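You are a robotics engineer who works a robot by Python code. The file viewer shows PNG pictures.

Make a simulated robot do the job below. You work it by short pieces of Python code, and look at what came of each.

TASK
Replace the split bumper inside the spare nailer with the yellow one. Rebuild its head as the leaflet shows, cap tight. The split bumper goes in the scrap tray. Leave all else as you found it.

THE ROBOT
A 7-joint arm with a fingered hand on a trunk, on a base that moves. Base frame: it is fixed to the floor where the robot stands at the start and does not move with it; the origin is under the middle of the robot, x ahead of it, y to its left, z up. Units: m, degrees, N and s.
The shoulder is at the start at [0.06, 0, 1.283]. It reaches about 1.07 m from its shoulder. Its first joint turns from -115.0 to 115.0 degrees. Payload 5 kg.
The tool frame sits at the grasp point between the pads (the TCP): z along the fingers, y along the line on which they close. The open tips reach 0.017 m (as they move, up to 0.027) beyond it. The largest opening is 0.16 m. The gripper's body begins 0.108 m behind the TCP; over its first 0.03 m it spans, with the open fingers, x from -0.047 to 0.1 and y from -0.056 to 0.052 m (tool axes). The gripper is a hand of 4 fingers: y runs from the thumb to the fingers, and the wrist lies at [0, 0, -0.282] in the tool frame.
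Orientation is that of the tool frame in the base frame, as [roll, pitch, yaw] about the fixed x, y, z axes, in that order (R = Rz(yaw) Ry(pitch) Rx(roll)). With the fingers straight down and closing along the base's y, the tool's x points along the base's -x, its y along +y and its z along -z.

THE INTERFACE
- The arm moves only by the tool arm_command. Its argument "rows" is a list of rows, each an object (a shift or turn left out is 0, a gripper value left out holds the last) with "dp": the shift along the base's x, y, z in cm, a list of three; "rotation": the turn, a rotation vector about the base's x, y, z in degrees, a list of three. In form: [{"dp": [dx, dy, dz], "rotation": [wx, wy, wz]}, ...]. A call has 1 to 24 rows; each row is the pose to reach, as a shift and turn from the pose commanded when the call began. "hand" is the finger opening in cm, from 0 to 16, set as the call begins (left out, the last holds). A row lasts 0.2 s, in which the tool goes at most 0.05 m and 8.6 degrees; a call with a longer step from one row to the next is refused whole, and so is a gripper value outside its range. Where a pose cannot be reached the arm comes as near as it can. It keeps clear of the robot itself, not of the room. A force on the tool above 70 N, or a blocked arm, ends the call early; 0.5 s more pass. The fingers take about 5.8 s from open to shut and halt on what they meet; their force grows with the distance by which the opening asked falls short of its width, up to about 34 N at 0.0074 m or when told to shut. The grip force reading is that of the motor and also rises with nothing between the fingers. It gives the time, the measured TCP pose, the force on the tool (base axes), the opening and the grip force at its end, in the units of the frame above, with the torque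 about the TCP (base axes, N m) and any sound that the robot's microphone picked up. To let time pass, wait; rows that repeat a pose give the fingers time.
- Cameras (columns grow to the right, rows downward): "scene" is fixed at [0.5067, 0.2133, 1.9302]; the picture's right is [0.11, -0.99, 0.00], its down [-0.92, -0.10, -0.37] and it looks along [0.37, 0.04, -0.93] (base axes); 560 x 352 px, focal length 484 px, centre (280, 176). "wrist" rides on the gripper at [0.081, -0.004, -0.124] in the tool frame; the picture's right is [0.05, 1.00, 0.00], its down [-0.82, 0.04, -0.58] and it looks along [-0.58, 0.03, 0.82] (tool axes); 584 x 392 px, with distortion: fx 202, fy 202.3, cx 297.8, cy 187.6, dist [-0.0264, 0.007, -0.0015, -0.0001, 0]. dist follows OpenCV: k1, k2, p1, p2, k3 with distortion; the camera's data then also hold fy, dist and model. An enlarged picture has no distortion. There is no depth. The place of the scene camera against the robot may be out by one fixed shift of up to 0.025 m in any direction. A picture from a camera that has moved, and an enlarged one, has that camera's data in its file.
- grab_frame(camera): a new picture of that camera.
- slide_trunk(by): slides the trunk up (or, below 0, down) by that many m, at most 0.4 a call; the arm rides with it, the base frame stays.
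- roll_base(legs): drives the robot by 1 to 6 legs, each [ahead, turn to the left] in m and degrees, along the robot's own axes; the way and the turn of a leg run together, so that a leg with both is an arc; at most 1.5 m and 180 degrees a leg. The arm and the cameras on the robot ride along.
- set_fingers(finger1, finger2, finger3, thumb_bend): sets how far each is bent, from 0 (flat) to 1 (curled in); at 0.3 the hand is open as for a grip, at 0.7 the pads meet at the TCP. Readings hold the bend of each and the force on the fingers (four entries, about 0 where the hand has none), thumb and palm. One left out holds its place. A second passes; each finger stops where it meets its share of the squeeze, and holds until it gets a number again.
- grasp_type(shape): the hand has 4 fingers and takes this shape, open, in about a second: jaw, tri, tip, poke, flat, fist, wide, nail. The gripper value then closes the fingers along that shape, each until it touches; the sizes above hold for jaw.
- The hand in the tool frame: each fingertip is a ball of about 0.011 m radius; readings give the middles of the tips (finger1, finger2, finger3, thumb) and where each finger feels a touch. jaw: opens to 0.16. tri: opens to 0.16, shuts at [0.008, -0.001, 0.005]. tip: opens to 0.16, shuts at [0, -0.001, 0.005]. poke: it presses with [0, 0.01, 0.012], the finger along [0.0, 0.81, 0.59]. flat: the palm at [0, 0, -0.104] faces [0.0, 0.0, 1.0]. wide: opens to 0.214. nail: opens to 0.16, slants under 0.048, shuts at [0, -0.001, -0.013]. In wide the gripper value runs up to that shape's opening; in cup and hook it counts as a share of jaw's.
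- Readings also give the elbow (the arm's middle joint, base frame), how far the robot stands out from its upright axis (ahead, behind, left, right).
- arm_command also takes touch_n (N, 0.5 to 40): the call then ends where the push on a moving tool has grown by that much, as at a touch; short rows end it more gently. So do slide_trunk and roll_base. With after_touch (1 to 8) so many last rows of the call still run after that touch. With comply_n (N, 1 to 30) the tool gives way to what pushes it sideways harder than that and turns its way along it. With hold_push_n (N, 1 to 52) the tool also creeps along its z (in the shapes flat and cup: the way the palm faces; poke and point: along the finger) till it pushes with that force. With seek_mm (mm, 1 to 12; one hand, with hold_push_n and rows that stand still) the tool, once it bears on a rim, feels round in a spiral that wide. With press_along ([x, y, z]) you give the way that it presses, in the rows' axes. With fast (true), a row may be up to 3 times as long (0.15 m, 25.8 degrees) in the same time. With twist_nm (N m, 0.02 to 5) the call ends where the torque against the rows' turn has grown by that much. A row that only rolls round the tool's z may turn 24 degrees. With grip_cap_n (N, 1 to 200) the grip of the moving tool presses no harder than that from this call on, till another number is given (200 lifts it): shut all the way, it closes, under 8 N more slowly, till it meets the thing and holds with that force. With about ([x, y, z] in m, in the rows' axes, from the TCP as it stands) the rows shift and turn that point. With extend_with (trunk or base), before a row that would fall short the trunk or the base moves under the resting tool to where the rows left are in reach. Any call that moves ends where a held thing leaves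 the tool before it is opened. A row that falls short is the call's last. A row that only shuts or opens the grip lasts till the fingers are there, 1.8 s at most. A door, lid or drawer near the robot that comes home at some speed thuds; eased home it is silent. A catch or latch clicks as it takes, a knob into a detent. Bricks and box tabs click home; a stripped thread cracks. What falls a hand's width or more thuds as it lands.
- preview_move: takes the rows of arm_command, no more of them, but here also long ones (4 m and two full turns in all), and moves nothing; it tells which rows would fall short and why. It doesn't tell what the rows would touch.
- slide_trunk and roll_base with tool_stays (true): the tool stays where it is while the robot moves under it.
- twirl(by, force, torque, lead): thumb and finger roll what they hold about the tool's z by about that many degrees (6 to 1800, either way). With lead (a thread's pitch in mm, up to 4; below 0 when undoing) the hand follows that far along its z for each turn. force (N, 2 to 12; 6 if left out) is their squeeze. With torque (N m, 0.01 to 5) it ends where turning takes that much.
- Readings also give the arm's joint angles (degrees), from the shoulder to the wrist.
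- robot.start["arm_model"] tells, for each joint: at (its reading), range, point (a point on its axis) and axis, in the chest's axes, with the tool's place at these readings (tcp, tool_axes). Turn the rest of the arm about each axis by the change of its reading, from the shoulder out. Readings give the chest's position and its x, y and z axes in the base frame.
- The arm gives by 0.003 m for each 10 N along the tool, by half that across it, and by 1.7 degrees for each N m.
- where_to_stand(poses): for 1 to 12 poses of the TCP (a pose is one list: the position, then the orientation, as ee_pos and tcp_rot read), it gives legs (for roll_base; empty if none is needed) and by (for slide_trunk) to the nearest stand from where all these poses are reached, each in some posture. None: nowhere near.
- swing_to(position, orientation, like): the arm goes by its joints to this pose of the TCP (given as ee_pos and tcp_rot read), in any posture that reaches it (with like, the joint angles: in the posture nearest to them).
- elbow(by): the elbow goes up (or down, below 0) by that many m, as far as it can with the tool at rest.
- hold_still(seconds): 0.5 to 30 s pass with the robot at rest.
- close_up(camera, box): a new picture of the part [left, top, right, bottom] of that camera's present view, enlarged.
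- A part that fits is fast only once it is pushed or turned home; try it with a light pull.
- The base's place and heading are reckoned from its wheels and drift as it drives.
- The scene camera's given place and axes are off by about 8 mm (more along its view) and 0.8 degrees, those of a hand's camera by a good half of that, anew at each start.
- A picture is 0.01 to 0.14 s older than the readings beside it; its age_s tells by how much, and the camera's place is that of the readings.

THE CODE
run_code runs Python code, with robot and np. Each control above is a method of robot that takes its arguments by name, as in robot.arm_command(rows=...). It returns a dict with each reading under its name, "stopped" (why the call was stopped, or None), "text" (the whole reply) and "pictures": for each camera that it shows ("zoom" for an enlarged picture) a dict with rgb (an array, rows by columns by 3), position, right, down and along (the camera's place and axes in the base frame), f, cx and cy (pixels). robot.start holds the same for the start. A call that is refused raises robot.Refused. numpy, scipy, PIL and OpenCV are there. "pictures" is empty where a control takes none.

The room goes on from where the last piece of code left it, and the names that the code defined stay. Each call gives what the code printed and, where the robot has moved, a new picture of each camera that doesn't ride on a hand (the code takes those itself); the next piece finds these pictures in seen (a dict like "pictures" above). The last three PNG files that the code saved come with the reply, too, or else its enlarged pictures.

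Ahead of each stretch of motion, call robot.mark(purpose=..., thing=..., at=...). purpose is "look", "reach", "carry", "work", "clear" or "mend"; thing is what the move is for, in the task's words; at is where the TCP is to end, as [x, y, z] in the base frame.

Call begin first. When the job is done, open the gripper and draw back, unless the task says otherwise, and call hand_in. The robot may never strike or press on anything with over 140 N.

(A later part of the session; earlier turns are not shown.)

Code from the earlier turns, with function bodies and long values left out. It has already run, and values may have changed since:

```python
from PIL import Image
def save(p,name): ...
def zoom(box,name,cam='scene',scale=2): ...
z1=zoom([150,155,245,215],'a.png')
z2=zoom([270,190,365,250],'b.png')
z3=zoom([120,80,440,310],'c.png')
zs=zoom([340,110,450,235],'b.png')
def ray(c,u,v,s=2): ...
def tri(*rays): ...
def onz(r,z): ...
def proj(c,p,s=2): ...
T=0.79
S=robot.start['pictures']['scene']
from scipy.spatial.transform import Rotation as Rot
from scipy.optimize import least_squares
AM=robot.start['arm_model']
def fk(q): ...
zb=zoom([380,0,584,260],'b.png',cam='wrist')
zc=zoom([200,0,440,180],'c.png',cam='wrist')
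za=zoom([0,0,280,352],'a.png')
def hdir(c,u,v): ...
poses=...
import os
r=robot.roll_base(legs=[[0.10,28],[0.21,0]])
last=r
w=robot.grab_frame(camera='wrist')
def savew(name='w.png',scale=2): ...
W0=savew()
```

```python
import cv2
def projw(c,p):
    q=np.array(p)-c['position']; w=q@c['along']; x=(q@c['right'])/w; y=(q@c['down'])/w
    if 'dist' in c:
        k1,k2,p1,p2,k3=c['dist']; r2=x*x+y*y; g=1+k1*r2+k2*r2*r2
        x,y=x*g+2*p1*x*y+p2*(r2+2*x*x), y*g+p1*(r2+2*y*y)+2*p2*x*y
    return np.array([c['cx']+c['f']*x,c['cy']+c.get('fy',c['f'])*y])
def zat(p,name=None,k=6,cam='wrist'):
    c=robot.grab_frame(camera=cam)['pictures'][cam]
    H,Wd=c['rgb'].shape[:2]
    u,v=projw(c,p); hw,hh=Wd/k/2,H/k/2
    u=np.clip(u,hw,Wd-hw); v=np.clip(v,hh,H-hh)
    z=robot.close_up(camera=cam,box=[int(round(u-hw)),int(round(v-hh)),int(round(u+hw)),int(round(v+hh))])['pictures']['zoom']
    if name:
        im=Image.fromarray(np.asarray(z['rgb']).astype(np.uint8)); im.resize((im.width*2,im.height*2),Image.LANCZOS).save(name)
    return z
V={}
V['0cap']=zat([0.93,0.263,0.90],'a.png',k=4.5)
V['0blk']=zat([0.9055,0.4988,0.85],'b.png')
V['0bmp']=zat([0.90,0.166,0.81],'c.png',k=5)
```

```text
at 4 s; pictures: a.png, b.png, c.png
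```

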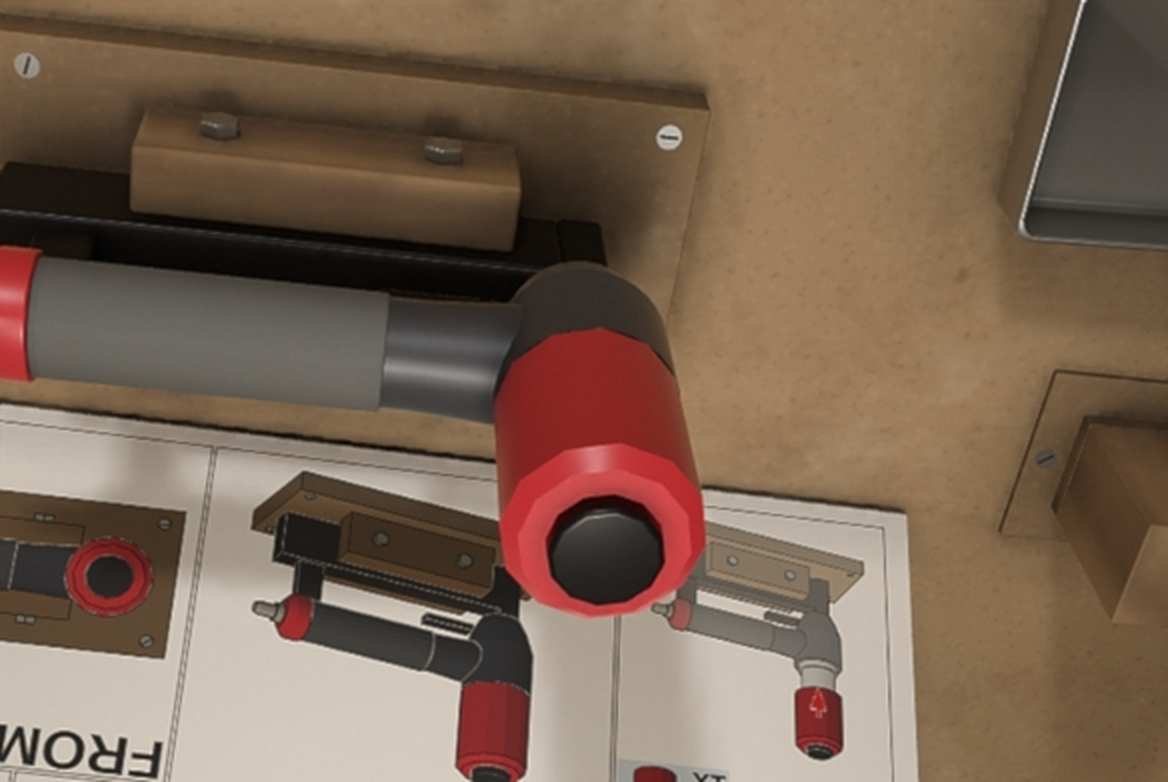

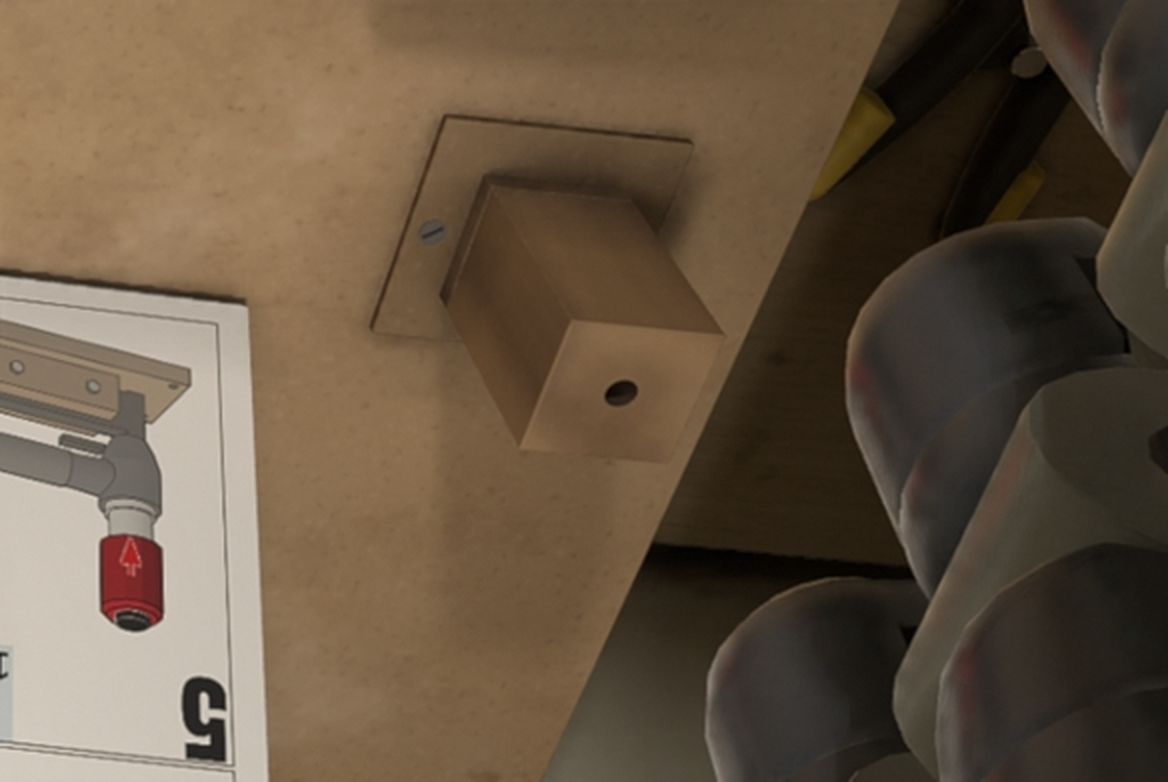

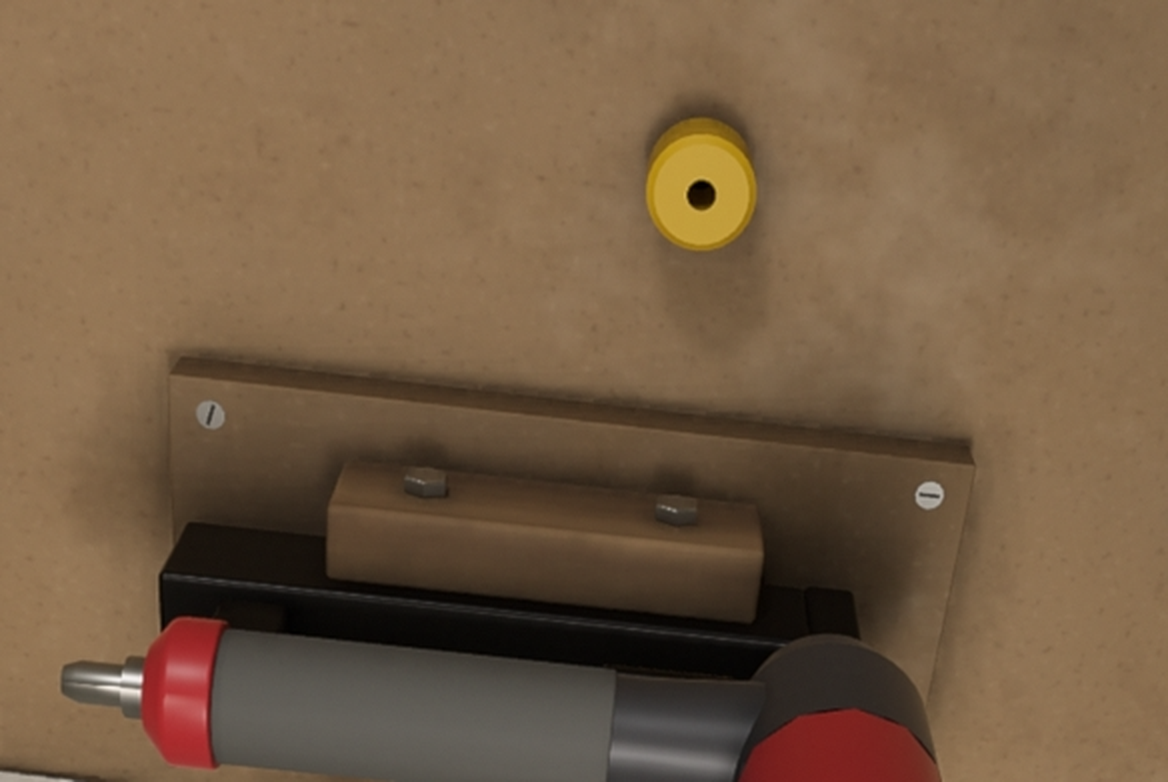

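```python
OBS=[]  # (name, camdict, u, v)
def ob(n,c,u,v): OBS.append((n,{k:(np.array(x) if k in('position','right','down','along') else x) for k,x in c.items() if k!='rgb'},u,v))
ob('cap',V['0cap'],607,555); ob('s1',V['0cap'],669,137); ob('s3',V['0cap'],26.5,65.5)
ob('hole',V['0blk'],621,393); ob('sb',V['0blk'],432,232.5); ob('bump',V['0bmp'],701.5,195); ob('s1',V['0bmp'],929.5,495); ob('s3',V['0bmp'],210.5,414.5)
zcap=dict(z3); 
print('cap',tri(ray(V['0cap'],607,555),ray(z3,558,215)))
print('hole',tri(ray(V['0blk'],621,393),ray(z1,348,261)))
print('sb',tri(ray(V['0blk'],432,232.5),ray(z1,549,355)))
print('bump',tri(ray(V['0bmp'],701.5,195),ray(z2,536.5,359)))
print('s1',tri(ray(V['0bmp'],929.5,495),ray(z2,55,149)))
def Rdown(yaw): return Rot.from_euler('xyz',[180,0,yaw],degrees=True)
def ik(p,R,q0,st=None):
    st=st or last
    C=np.array(st['chest axes']).T; c=np.array(st['chest position'])
    pl=C.T@(np.array(p)-c); Rl=C.T@R.as_matrix()
    def f(q):
        a,b,_=fk(q); return np.r_[(a-pl)*100,Rot.from_matrix(b@Rl.T).as_rotvec()*30,(q-np.array(q0))[:6]*0.0005]
    return least_squares(f,q0).x
q=np.array(last['joint angles'])
for t in np.linspace(0,1,9)[1:]:
    p=np.array(last['ee_pos'])*(1-t)+np.array([0.94,0.263,0.96])*t; y=-151.6-t*265
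    q=ik(p,Rdown(y),q); print(round(y),q.round(0))
q=ik([0.9055,0.4988,0.88],Rdown(y),q); print(q.round(0))
```

```text
cap (array([0.9365, 0.2637, 0.9903]), [0.0062, 0.0062])
hole (array([0.8993, 0.4962, 0.8677]), [0.0045, 0.0045])
sb (array([0.911 , 0.4694, 0.7917]), [0.0046, 0.0046])
bump (array([0.8363, 0.1641, 0.8437]), [0.0052, 0.0052])
s1 (array([0.8777, 0.2669, 0.8162]), [0.0056, 0.0056])
-185 [ 61.  16.  38. 106. -31.  74. -97.]
-218 [ 58.  21.  38. 105. -34.  69. -57.]
-251 [ 55.  27.  37. 104. -37.  66. -18.]
-284 [ 52.  32.  36. 102. -40.  63.  20.]
-317 [ 49.  38.  35.  99. -43.  60.  58.]
-350 [ 45.  43.  34.  96. -46.  58.  94.]
-383 [ 42.  49.  32.  92. -48.  57. 130.]
-417 [ 39.  55.  31.  87. -49.  56. 165.]
[ 15.  69.  31.  71. -55.  59. 184.]
at 4 s; pictures: none, as the robot has not moved
```

```python
from scipy.spatial.transform import Slerp
def curR(st=None): return Rot.from_euler('xyz',(st or last)['tcp_rot'],degrees=True)
def brief(r):
    print('stopped:',r['stopped'])
    print({k:r.get(k) for k in ('clock','ee_pos','tcp_rot','ft_force','torque','opening','grip_force','shape','finger forces','fingertips','joint angles','elbow')})
    known=('clock','ee_pos','tcp_rot','ft_force','torque','opening','grip_force','shape','bend','finger forces','fingertips','joint angles','elbow','trunk travel','robot x','stands out','chest')
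    for l in r['text'].split('\n'):
        if not l.startswith(known): print('  >>',l)
def ease(n):
    t=np.arange(1,n+1)/n
    return t if n<3 else 0.5*t+0.5*(t*t*(3-2*t))
def mkrows(pts,dyaw=0,step=0.035,n=None):
    # pts: relative way points (m); corner-rounded path
    P=np.vstack([[0,0,0],np.array(pts,float).reshape(-1,3)])
    for _ in range(3):
        if len(P)>2:
            Q=[P[0]]
            for i in range(1,len(P)-1):
                for j in (i-1,i+1):
                    d=P[j]-P[i];L=np.linalg.norm(d); Q.append(P[i]+d*min(0.25,0.015/max(L,1e-9)))
            Q.append(P[-1]);P=np.array(Q)
    s=np.r_[0,np.cumsum(np.linalg.norm(np.diff(P,axis=0),axis=1))]
    if n is None: n=int(min(24,max(2,np.ceil(1.25*s[-1]/step),np.ceil(1.25*abs(dyaw)/8.4))))
    rows=[]
    for e in ease(n):
        p=[np.interp(e*s[-1],s,P[:,k]) for k in range(3)]
        rows.append({'dp':[float(x*100) for x in p],'rotation':[0,0,float(dyaw*e)]})
    return rows
def cmd(rows,quiet=False,**kw):
    global last
    r=robot.arm_command(rows=rows,**kw); last=r
    if not quiet: brief(r)
    return r
def go(pts,dyaw=0,step=0.035,n=None,**kw):
    rel=np.array(pts,float).reshape(-1,3)-np.array(last['ee_pos'])
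    return cmd(mkrows(rel,dyaw,step,n),**kw)
def rel(d,dyaw=0,step=0.035,n=None,**kw): return cmd(mkrows(d,dyaw,step,n),**kw)
robot.mark(purpose='reach',thing='cap of the spare nailer',at=[0.937,0.264,0.965])
go([0.885,0.21,1.15],dyaw=-128)
W1=savew('a.png')
V['1cap']=zat([0.937,0.263,0.98],'b.png',k=3.5)
V['1bmp']=zat([0.91,0.14,0.81],'c.png',k=4)
```

```text
stopped: None
{'clock': 8.0, 'ee_pos': [0.885, 0.2095, 1.1499], 'tcp_rot': [-179.9, 0.3, 80.4], 'ft_force': [0.5, 0.1, -0.5], 'torque': [0.0, -0.01, 0.0], 'opening': 0.16, 'grip_force': 0.1, 'shape': 'jaw', 'finger forces': [0.1, 0.0, 0.0, 0.1, 0.0, 0.0], 'fingertips': [[0.0305, 0.0903, 0.0054], [-0.0007, 0.0899, 0.0056], [-0.0304, 0.0904, 0.0064], [-0.0003, -0.0917, 0.004]], 'joint angles': [35.1, 26.9, 16.5, 97.1, -27.5, 67.5, 4.1], 'elbow': [0.541, 0.1379, 1.6118]}
  >> joints allow a turn about the tool's z of: [280.0, -190.0]
at 8 s; pictures: scene, a.png, b.png, c.png
```

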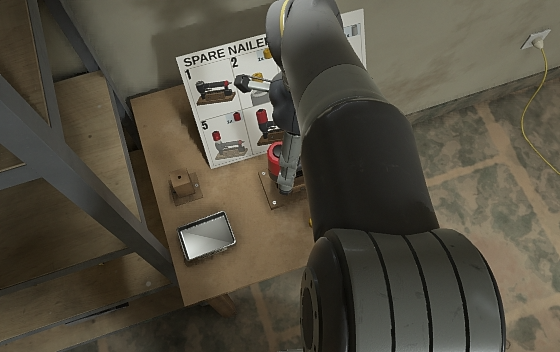

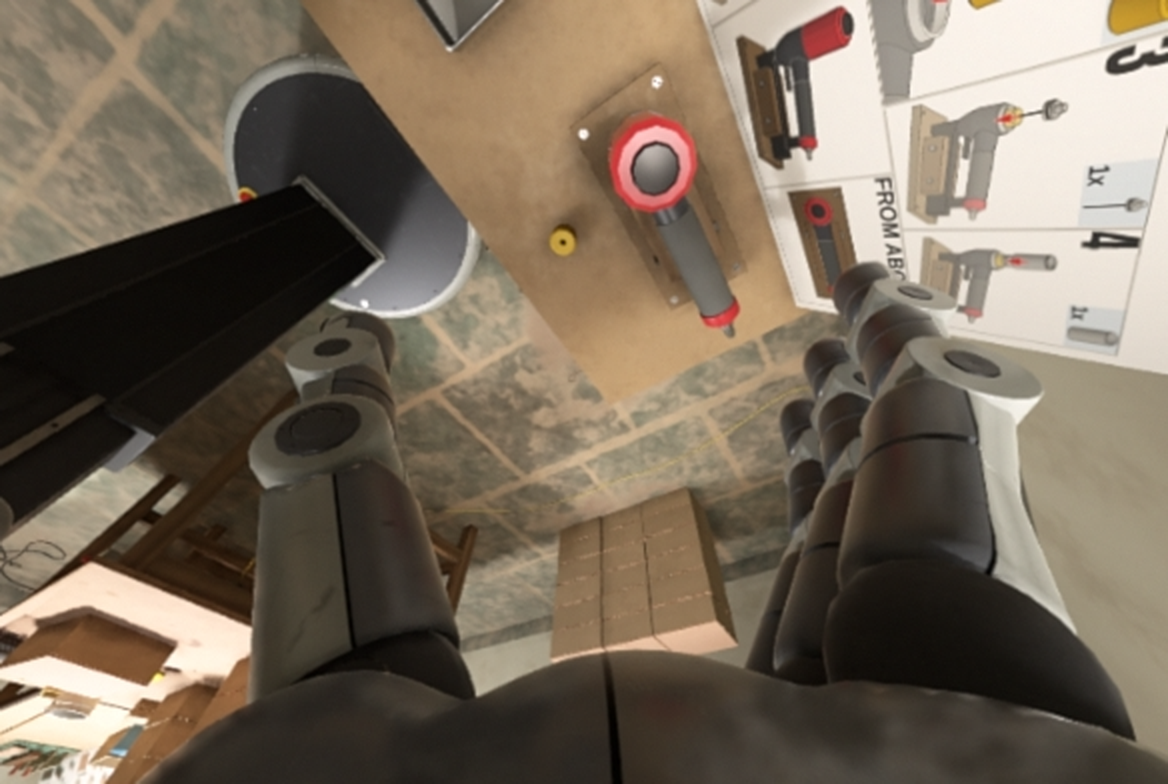

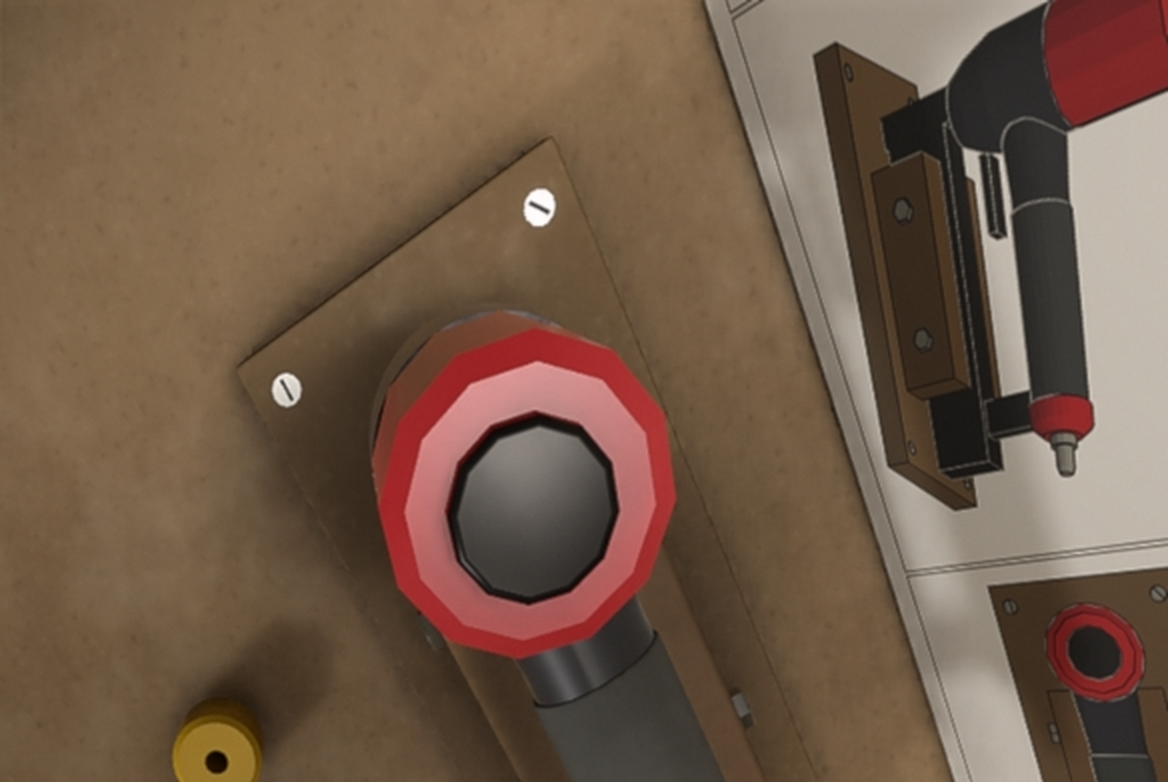

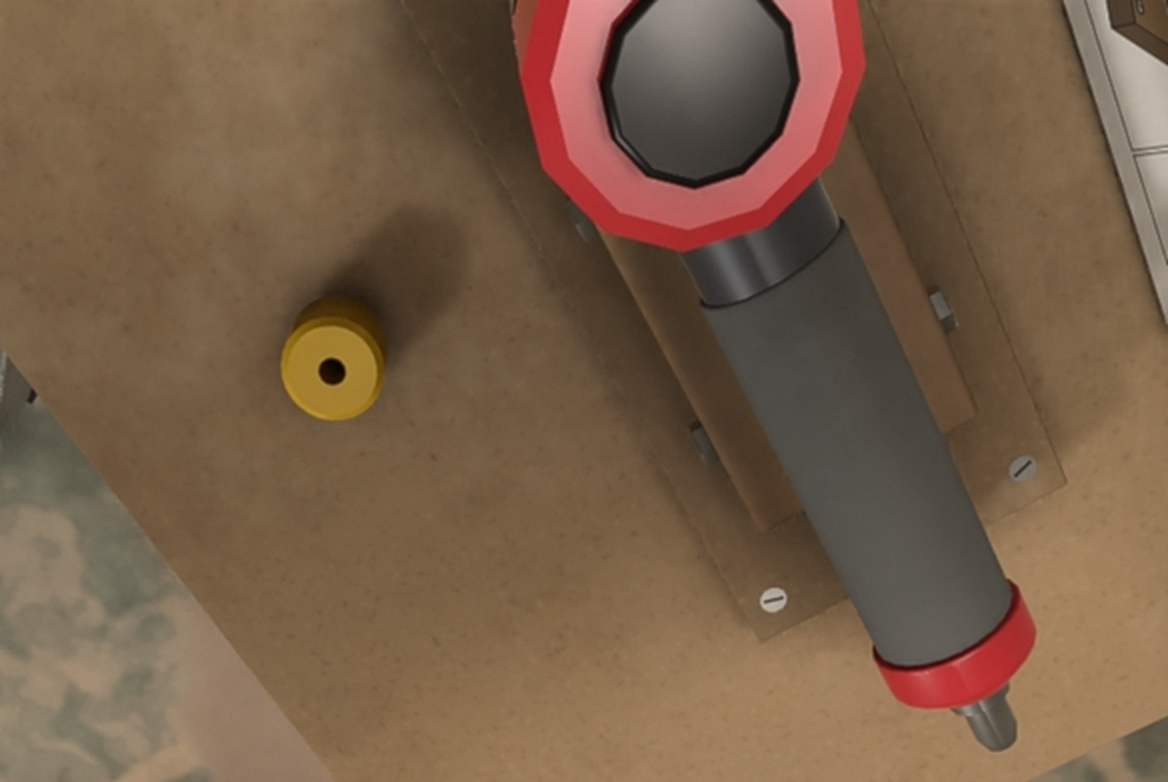

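```python
ob('cap',V['1cap'],533.5,511); ob('s1',V['1cap'],286.5,389.5); ob('s2',V['1cap'],539,207); ob('bump',V['1cap'],216.5,761.5)
ob('bump',V['1bmp'],332,371); ob('s3',V['1bmp'],773.5,600); ob('s4',V['1bmp'],1022,468)
def triall(n): return tri(*[ray(c,u,v) for m,c,u,v in OBS if m==n])
for n in ('cap','s1','s3','bump'): print(n,triall(n))
def rayd(c,u,v,s=2):
    K=np.array([[c['f'],0,c['cx']],[0,c['fy'],c['cy']],[0,0,1]])
    x,y=cv2.undistortPoints(np.array([[[u/s,v/s]]],float),K,np.array(c['dist'],float))[0,0]
    d=c['along']+x*c['right']+y*c['down']; return np.array(c['position']),d/np.linalg.norm(d)
pl=tri(rayd(W0,710,544),ray(S,176,57,1)); print('leaf top left',pl)
pb=tri(rayd(W0,703,351),ray(z3,350,270)); print('leaf bottom left',pb)
U=np.array([np.cos(np.radians(25.7)),np.sin(np.radians(25.7)),0]); Vv=np.array([-U[1],U[0],0])
print(pl[0]@U,pb[0]@U,triall('cap')[0]@U)
def hd(r):
    o,d=r; o=o.copy();d=d.copy();o[2]=0;d[2]=0;return o,d/np.linalg.norm(d)
for a,b in [((1168,440),(100,372)),((1168,535),(100,257))]:
    A=np.array([hd(rayd(W0,*a))[1][:2],-hd(ray(za,*b))[1][:2]]).T
    t=np.linalg.solve(A,(S['position']-W0['position'])[:2]); p=hd(rayd(W0,*a))[0]+t[0]*hd(rayd(W0,*a))[1]; print('post',p,p@U,p@Vv)
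print(np.array([0.8993,0.4962,0])@Vv)
```

```text
cap (array([0.9216, 0.2524, 1.0116]), [0.0029, 0.0029])
s1 (array([0.8735, 0.2619, 0.8202]), [0.0025, 0.0026, 0.0051])
s3 (array([0.9599, 0.0761, 0.8209]), [0.0023, 0.0025, 0.0048])
bump (array([0.8396, 0.1606, 0.8253]), [0.005, 0.0025, 0.0025])
leaf top left (array([1.1087, 0.5102, 1.0494]), [0.0045, 0.0045])
leaf bottom left (array([0.9568, 0.4389, 0.7959]), [0.007, 0.007])
1.2203219766300013 1.0525220098754813 0.939878232991501
post [0.6941 0.5323 0.    ] 0.8562769376277886 0.1786716468779318
post [0.7394 0.5106 0.    ] 0.8876842426918474 0.1394541898702125
0.0571248032104432
at 8 s; pictures: none, as the robot has not moved
```

```python
SOBS=[('cap',z3,558,215),('hole',z1,348,261),('sb',z1,549,355),('bump',z2,536.5,359),('s1',z2,55,149),('s3',zs,333,373),('s2',z3,511,286)]
cw=robot.start
# nominal camera axes in the tool frame
def camR(c): return np.array([c['right'],c['down'],c['along']]).T
def corr(c,x):
    R=camR(c); d=dict(c); R2=R@Rot.from_rotvec(x[3:6]).as_matrix()
    d['position']=np.array(c['position'])+R@x[:3]; d['right'],d['down'],d['along']=R2.T
    return d
def BA(show=True,sig_p=0.0004,sig_r=0.08):
    global XW,XS,PT,XV
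    names=sorted({o[0] for o in OBS+SOBS if len({tuple(np.round(p[1]['position'],3)) for p in OBS+SOBS if p[0]==o[0]})>1})
    views=sorted({tuple(np.round(o[1]['position'],4)) for o in OBS})
    P0=[tri(*[ray(c,u,v) for m,c,u,v in OBS+SOBS if m==n])[0] for n in names]
    nv=len(views)
    def f(x,det=False):
        res=[];D=[]
        P=dict(zip(names,x[12+6*nv:].reshape(-1,3)))
        for L,xx,w in ((OBS,x[:6],1),(SOBS,x[6:12],0)):
            for n,c,u,v in L:
                if n in P:
                    xv=0
                    if w:
                        i=views.index(tuple(np.round(c['position'],4))); xv=x[12+6*i:18+6*i]
                    e=proj(corr(c,xx+xv),P[n])-[u,v]; res+=list(e/1.2); D.append((n,w,e.round(1)))
        res+=list(x[:3]/0.004)+list(x[3:6]/np.radians(0.5))+list(x[6:9]/0.015)+list(x[9:12]/np.radians(0.9))
        for i in range(nv): res+=list(x[12+6*i:15+6*i]/sig_p)+list(x[15+6*i:18+6*i]/np.radians(sig_r))
        ss=[P[n][2] for n in ('s1','s2','s3','s4') if n in P]; res+=list((np.array(ss)-np.mean(ss))/0.0003)
        return D if det else np.array(res)
    s=least_squares(f,np.r_[np.zeros(12+6*nv),np.ravel(P0)],x_scale=0.001)
    sd=np.sqrt(np.diag(np.linalg.inv(s.jac.T@s.jac)))
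    XW=s.x[:6];XS=s.x[6:12];PT=dict(zip(names,s.x[12+6*nv:].reshape(-1,3))); XV=s.x[12:12+6*nv].reshape(-1,6)
    if show:
        print('cost',2*s.cost,'dof',len(s.fun)-len(s.x)); print('wrist',XW[:3],np.degrees(XW[3:]),sd[:3],np.degrees(sd[3:6])); print('scene',XS[:3],np.degrees(XS[3:]))
        for i,n in enumerate(names): print(n,PT[n],sd[12+6*nv+3*i:15+6*nv+3*i])
        print([d for d in f(s.x,True) if np.abs(d[2]).max()>2])
BA()
```

```text
cost 5.210635498811423 dof 24
wrist [-0.0019 -0.0002 -0.0017] [ 0.0809 -0.2154 -0.1317] [0.0013 0.0031 0.0034] [0.2705 0.2518 0.3495]
scene [0.0112 0.0161 0.0122] [ 0.2343 -0.1769  0.6128]
bump [0.8371 0.1595 0.82  ] [0.0008 0.0008 0.0077]
cap [0.9218 0.2519 1.0077] [0.0012 0.0014 0.0059]
hole [0.8926 0.483  0.876 ] [0.0027 0.0041 0.0082]
s1 [0.8737 0.2606 0.8143] [0.0011 0.0014 0.008 ]
s2 [0.9468 0.2946 0.8143] [0.0016 0.0019 0.008 ]
s3 [0.9615 0.0721 0.8143] [0.0014 0.0015 0.008 ]
sb [0.9049 0.4579 0.7991] [0.0026 0.004  0.0093]
[]
at 8 s; pictures: none, as the robot has not moved
```

```python
go([0.9218,0.2519,1.05],dyaw=-138,hand=11)
W2=savew('a.png')
V['2cap']=zat([0.922,0.252,0.985],'b.png',k=2.5)
V['2bmp']=zat([0.86,0.21,0.815],'c.png',k=3)
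```

```text
stopped: None
{'clock': 12.7, 'ee_pos': [0.9211, 0.251, 1.0515], 'tcp_rot': [179.9, 0.0, -57.4], 'ft_force': [0.0, 0.9, 0.3], 'torque': [0.01, -0.02, -0.01], 'opening': 0.1092, 'grip_force': 0.0, 'shape': 'jaw', 'finger forces': [0.0, 0.0, 0.0, 0.0, 0.0, 0.0], 'fingertips': [[0.0299, 0.0654, 0.0059], [0.0, 0.0651, 0.0058], [-0.0299, 0.0648, 0.0056], [0.0001, -0.0672, 0.0054]], 'joint angles': [9.9, 39.6, -12.4, 91.6, -5.3, 58.5, 133.9], 'elbow': [0.593, 0.23, 1.5585]}
  >> joints allow a turn about the tool's z of: [130.0, -340.0]
at 13 s; pictures: scene, a.png, b.png, c.png
```

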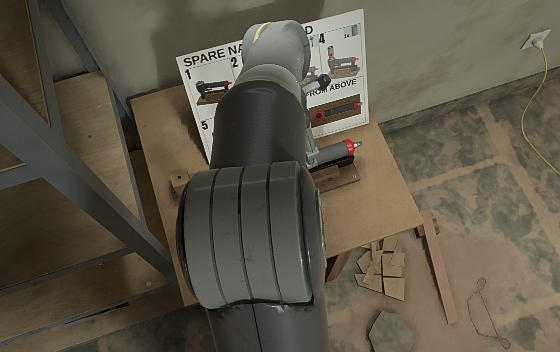

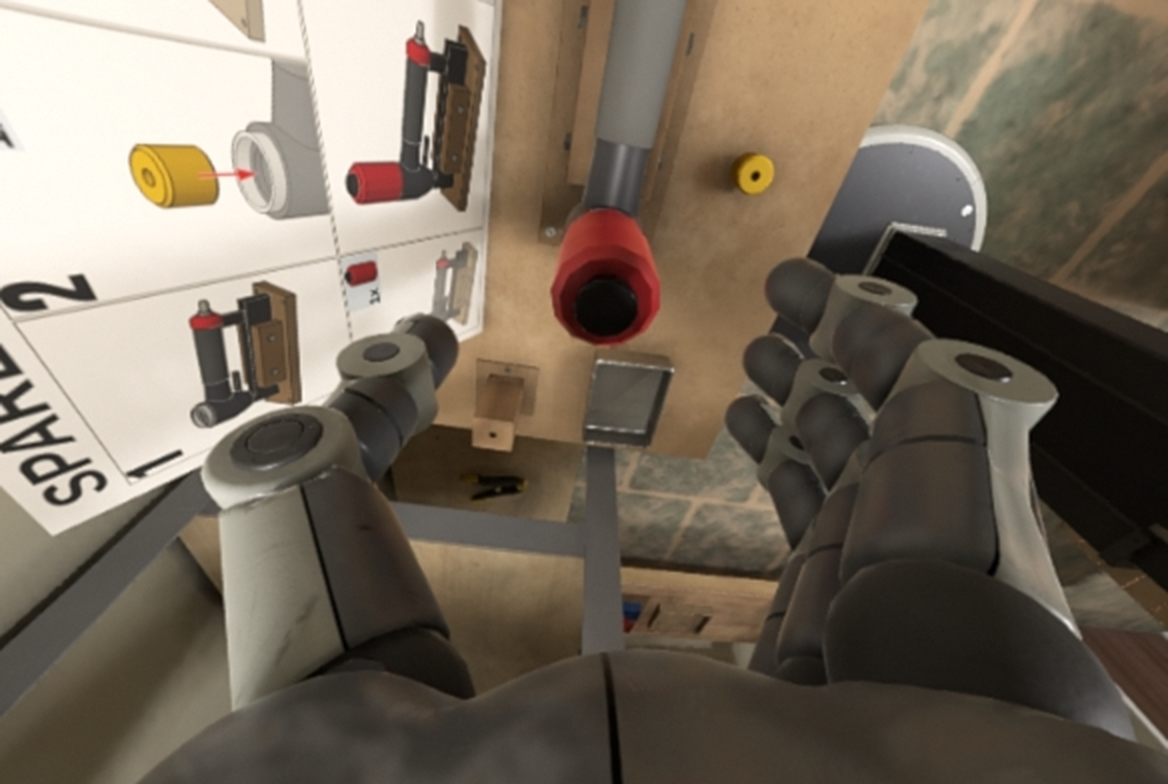

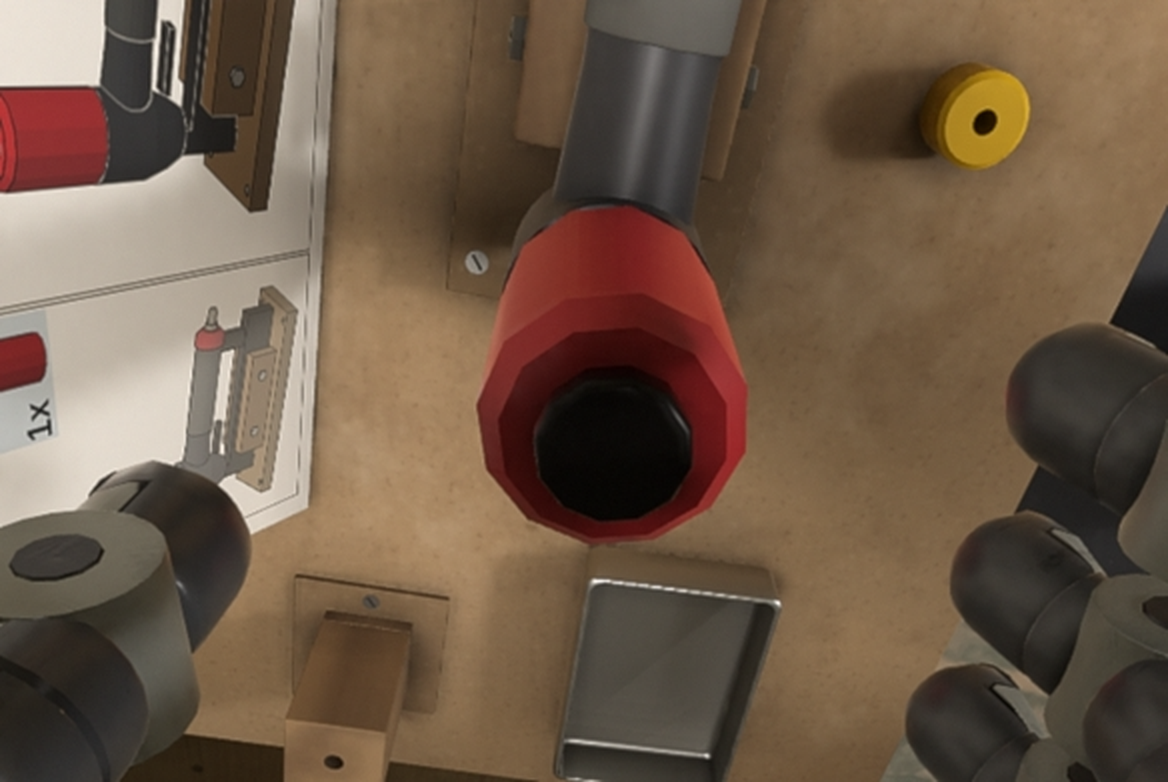

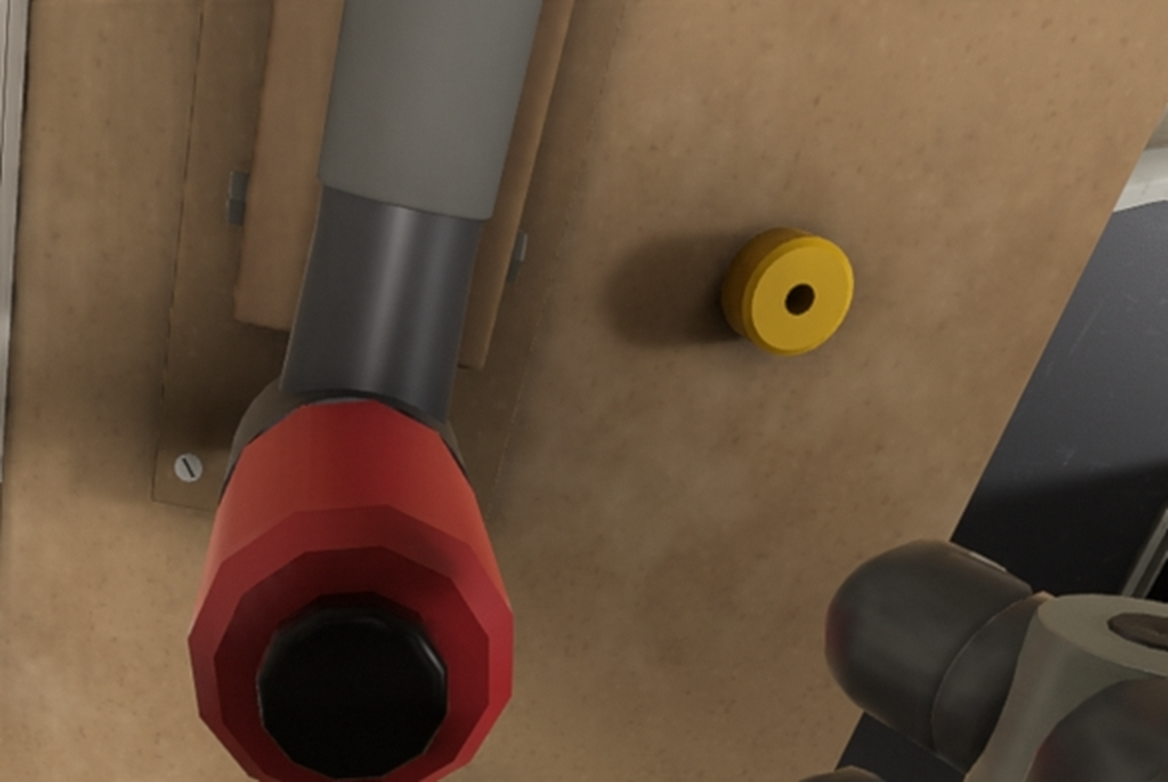

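```python
ob('cap',V['2cap'],613.5,449.5); ob('s2',V['2cap'],476.5,262); ob('bump',V['2cap'],985.5,122); ob('sb',V['2cap'],371.5,602); ob('hole',V['2cap'],333.5,761.5)
ob('bump',V['2bmp'],800,299); ob('s2',V['2bmp'],188.5,467.5); ob('cap',V['2bmp'],353,692.5)
BA()
def overlay(c,circles,name,x=None,gamma=1.0):
    cc=corr(c,XW if x is None else x)
    im=(255*(np.asarray(c['rgb'])/255.)**gamma).astype(np.uint8)
    im=cv2.resize(im,None,fx=2,fy=2,interpolation=cv2.INTER_LANCZOS4)
    for p,r in circles:
        for a in np.linspace(0,2*np.pi,48,endpoint=False):
            u,v=proj(cc,np.array(p)+r*np.array([np.cos(a),np.sin(a),0])); cv2.circle(im,(int(round(u*8)),int(round(v*8))),8,(0,255,0),-1,cv2.LINE_AA,3)
    Image.fromarray(im).save(name)
c=PT['cap']
overlay(V['2cap'],[(c,0.0145),(c-[0,0,0.011],0.027),(c-[0,0,0.072],0.027)],'a.png',gamma=0.7)
overlay(V['0cap'],[(c,0.0145),(c-[0,0,0.011],0.027),(c-[0,0,0.072],0.027)],'b.png',gamma=0.7)
W2c=corr(W2,XW)
for uv in [(709,458),(440,428)]: p=onz(rayd(W2c,*uv),0.797); print('table edge',p,p@U,p@Vv)
def x2(r1,r2):
    a,b=hd(r1),hd(r2); t=np.linalg.solve(np.array([a[1][:2],-b[1][:2]]).T,(b[0]-a[0])[:2]); p=a[0]+t[0]*a[1]; return p,p@U,p@Vv
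print('post rear right',x2(rayd(W2c,584,600),ray(corr(za,XS),100,257)))
print('post front right',x2(rayd(W2c,620,600),ray(corr(za,XS),100,300)))
print(PT['hole']@U,PT['hole']@Vv)
```

```text
cost 10.929354983377785 dof 40
wrist [-0.0029  0.0009 -0.0012] [ 0.1324 -0.0796 -0.4299] [0.0006 0.0024 0.0032] [0.1148 0.1647 0.2366]
scene [0.0123 0.0146 0.0173] [ 0.1407 -0.1975  0.2891]
bump [0.8366 0.1588 0.824 ] [0.0006 0.0005 0.0043]
cap [0.9204 0.2511 1.0099] [0.0004 0.0005 0.0041]
hole [0.8898 0.4801 0.8793] [0.0014 0.0013 0.0044]
s1 [0.8723 0.2593 0.818 ] [0.0005 0.0005 0.0044]
s2 [0.9447 0.2937 0.8181] [0.0007 0.0007 0.0044]
s3 [0.9606 0.0728 0.8181] [0.0009 0.0008 0.0044]
sb [0.9018 0.4549 0.8037] [0.0013 0.0013 0.0046]
[]
table edge [0.6098 0.4274 0.797 ] 0.7347953920407898 0.1207042122512636
table edge [0.9264 0.5906 0.797 ] 1.0908319468505385 0.13042841019040513
post rear right (array([0.7482, 0.5154, 0.    ]), np.float64(0.8976549433132908), np.float64(0.13996518671010522))
post front right (array([0.7155, 0.5012, 0.    ]), np.float64(0.8620412146271642), np.float64(0.14137995070901763))
1.0099542429766395 0.04679005101198089
at 13 s; pictures: a.png, b.png
```

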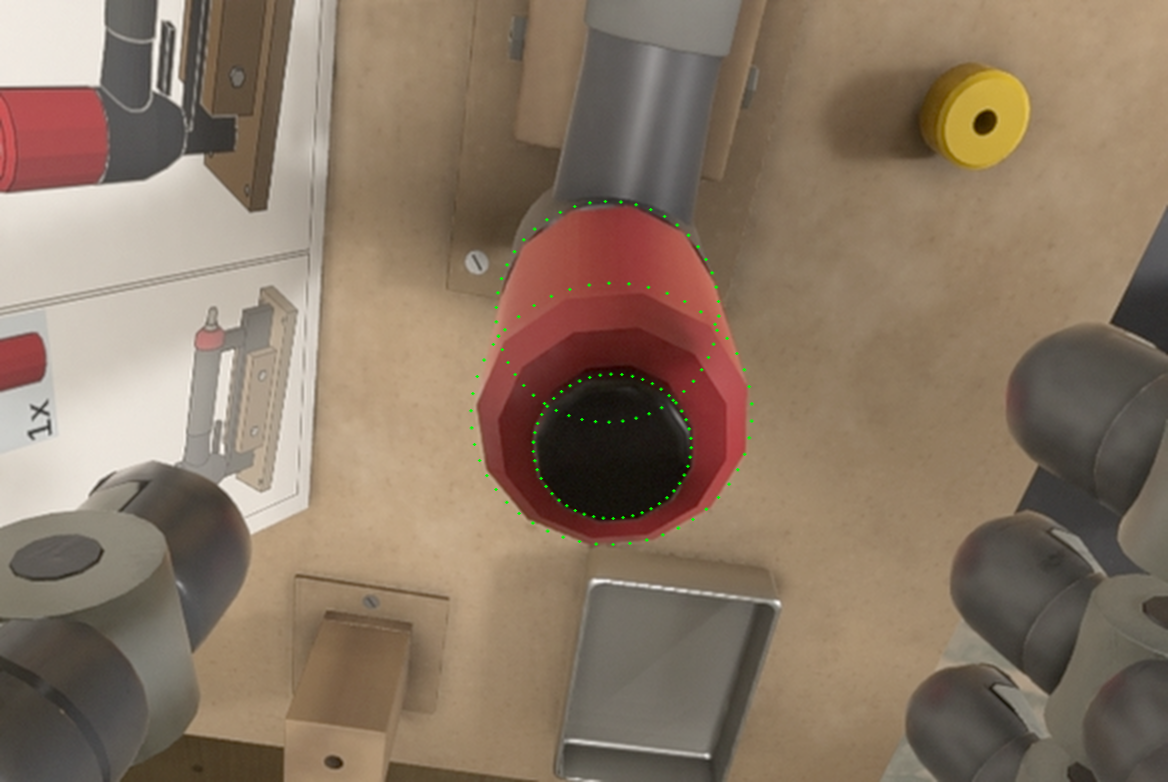

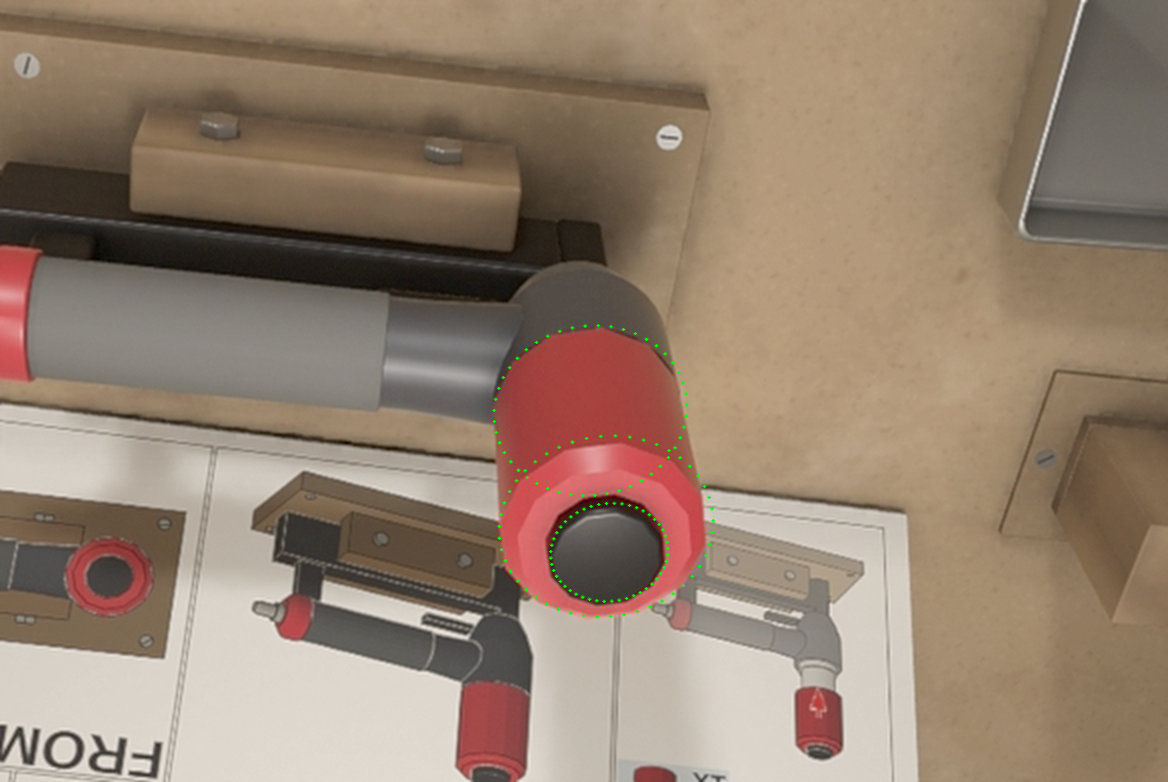

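```python
c1=corr(V['1cap'],XW)
vs=np.array([onz(ray(c1,*uv),1.005) for uv in [(537,361),(604,378),(647,429),(656,499),(636,568),(588,620),(523,641),(459,623),(416,576),(405,512),(421,437),(472,381)]])
cen=vs.mean(0); ang=np.degrees(np.arctan2(vs[:,1]-cen[1],vs[:,0]-cen[0])); print(cen,ang%30)
va=np.degrees(np.angle(np.exp(1j*np.radians(ang*12)).mean()))/12
flat=va+15; yaw=last['tcp_rot'][2]; dy=-((yaw-flat)%30); print(va,dy)
AX=np.array([0.9204,0.2511])
go([AX[0],AX[1],0.976],dyaw=dy,step=0.02,hand=7.5)
V['3']=zat([0.922,0.252,0.985],'a.png',k=1.8)
```

```text
[0.9203 0.2516 1.005 ] [25.4574 24.453  25.5453 26.5212 26.9558 26.7445 25.2665 23.2104 23.89
 26.3274 25.3292 24.7585]
-4.625077494726004 -22.22507749472601
stopped: None
{'clock': 14.0, 'ee_pos': [0.9202, 0.2526, 0.9725], 'tcp_rot': [179.8, 0.3, -80.0], 'ft_force': [-0.8, 0.1, -0.3], 'torque': [-0.01, 0.03, 0.03], 'opening': 0.0721, 'grip_force': 0.0, 'shape': 'jaw', 'finger forces': [0.0, 0.0, 0.0, 0.1, 0.0, 0.0], 'fingertips': [[0.0307, 0.0459, 0.0073], [-0.0001, 0.0456, 0.0068], [-0.0299, 0.0458, 0.007], [0.0, -0.0488, 0.0037]], 'joint angles': [6.8, 47.5, -16.7, 92.1, 5.1, 50.4, 153.3], 'elbow': [0.624, 0.2578, 1.5131]}
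  >> joints allow a turn about the tool's z of: [80.0, -360.0]
at 14 s; pictures: scene, a.png
```

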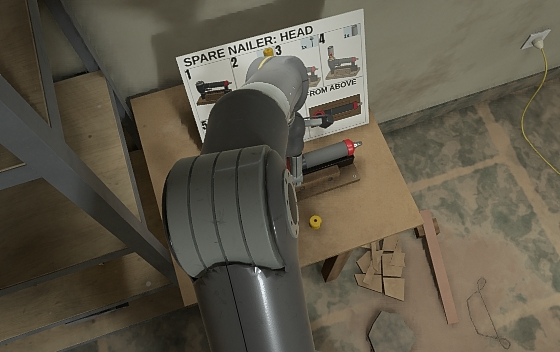

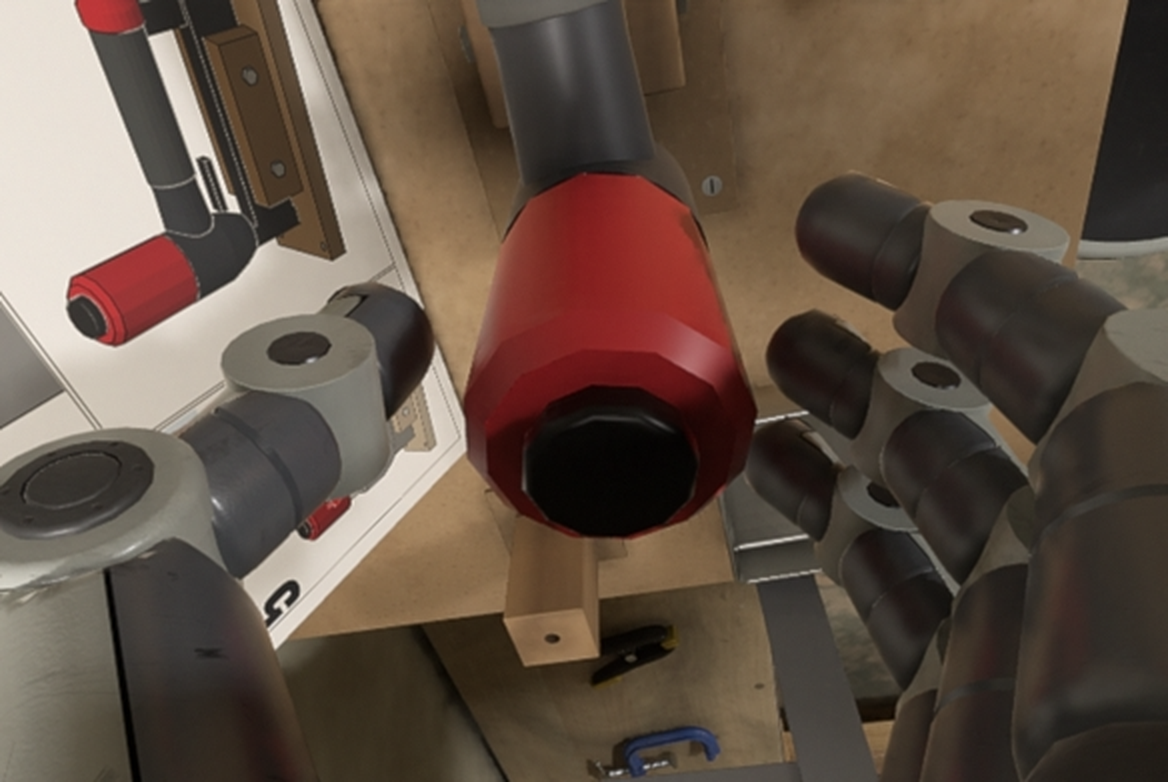

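```python
ob('s1',V['3'],712,186); ob('hole',V['3'],552.5,638.5); ob('cap',V['3'],611,472)
BA(sig_p=0.0006,sig_r=0.1); print(XV[:,:3]*1000,np.degrees(XV[:,3:]))
print(last['text'])
c=PT['cap']
overlay(V['3'],[(c,0.0145),(c-[0,0,0.011],0.026),(c-[0,0,0.072],0.026)],'a.png',gamma=0.6)
w=V['3']; R=curR().as_matrix(); print(R.T@(w['position']-np.array(last['ee_pos'])), R.T@camR(w))
```

```text
cost 9.748430729195926 dof 46
wrist [-0.0028  0.0007 -0.0014] [ 0.1181 -0.1286 -0.3523] [0.0007 0.0024 0.0032] [0.1275 0.1806 0.2567]
scene [0.0118 0.0149 0.0166] [ 0.1531 -0.1757  0.3729]
bump [0.8364 0.1589 0.8237] [0.0007 0.0006 0.0043]
cap [0.9205 0.2511 1.0096] [0.0005 0.0005 0.004 ]
hole [0.8902 0.4805 0.8789] [0.0014 0.0013 0.0043]
s1 [0.8723 0.2594 0.8177] [0.0006 0.0006 0.0044]
s2 [0.9449 0.2937 0.8178] [0.0007 0.0008 0.0044]
s3 [0.9604 0.0726 0.8177] [0.0011 0.0008 0.0044]
sb [0.9022 0.4552 0.8033] [0.0013 0.0013 0.0046]
[]
[[ 0.1512 -0.1822  0.0088]
 [ 0.0418  0.234  -0.0554]
 [ 0.0243 -0.0719 -0.0352]
 [-0.2801  0.0352  0.0513]] [[ 0.0517  0.0599  0.0228]
 [-0.0687 -0.0064 -0.0149]
 [ 0.0077  0.0016 -0.003 ]
 [ 0.014  -0.0602 -0.019 ]]
clock: 14.0
ee_pos: [0.9202, 0.2526, 0.9725]
tcp_rot: [179.8, 0.3, -80.0]
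ft_force: [-0.8, 0.1, -0.3]
torque: [-0.01, 0.03, 0.03]
opening: 0.0721
grip_force: 0.0
shape: jaw
bend: [0.52, 0.52, 0.52, 0.52]
finger forces: [0.0, 0.0, 0.0, 0.1, 0.0, 0.0]
fingertips: [[0.0307, 0.0459, 0.0073], [-0.0001, 0.0456, 0.0068], [-0.0299, 0.0458, 0.007], [0.0, -0.0488, 0.0037]]
joint angles: [6.8, 47.5, -16.7, 92.1, 5.1, 50.4, 153.3]
elbow: [0.624, 0.2578, 1.5131]
joints allow a turn about the tool's z of: [80.0, -360.0]
trunk travel left (down, up): [-0.892, 0.098]
robot x, y, heading: [0.2804, 0.123, 28.3]
stands out: [0.718, 0.302, 0.345, 0.345]
chest position: [0.2787, 0.1228, 1.2827]
chest axes: [[0.8791, 0.4766, -0.0001], [-0.4766, 0.8791, 0.0001], [0.0002, 0.0, 1.0]]
[ 0.0807 -0.0045 -0.1251] [[ 0.0516 -0.8165 -0.5751]
 [ 0.9987  0.0425  0.0293]
 [ 0.0004 -0.5758  0.8176]]
at 14 s; pictures: a.png
```

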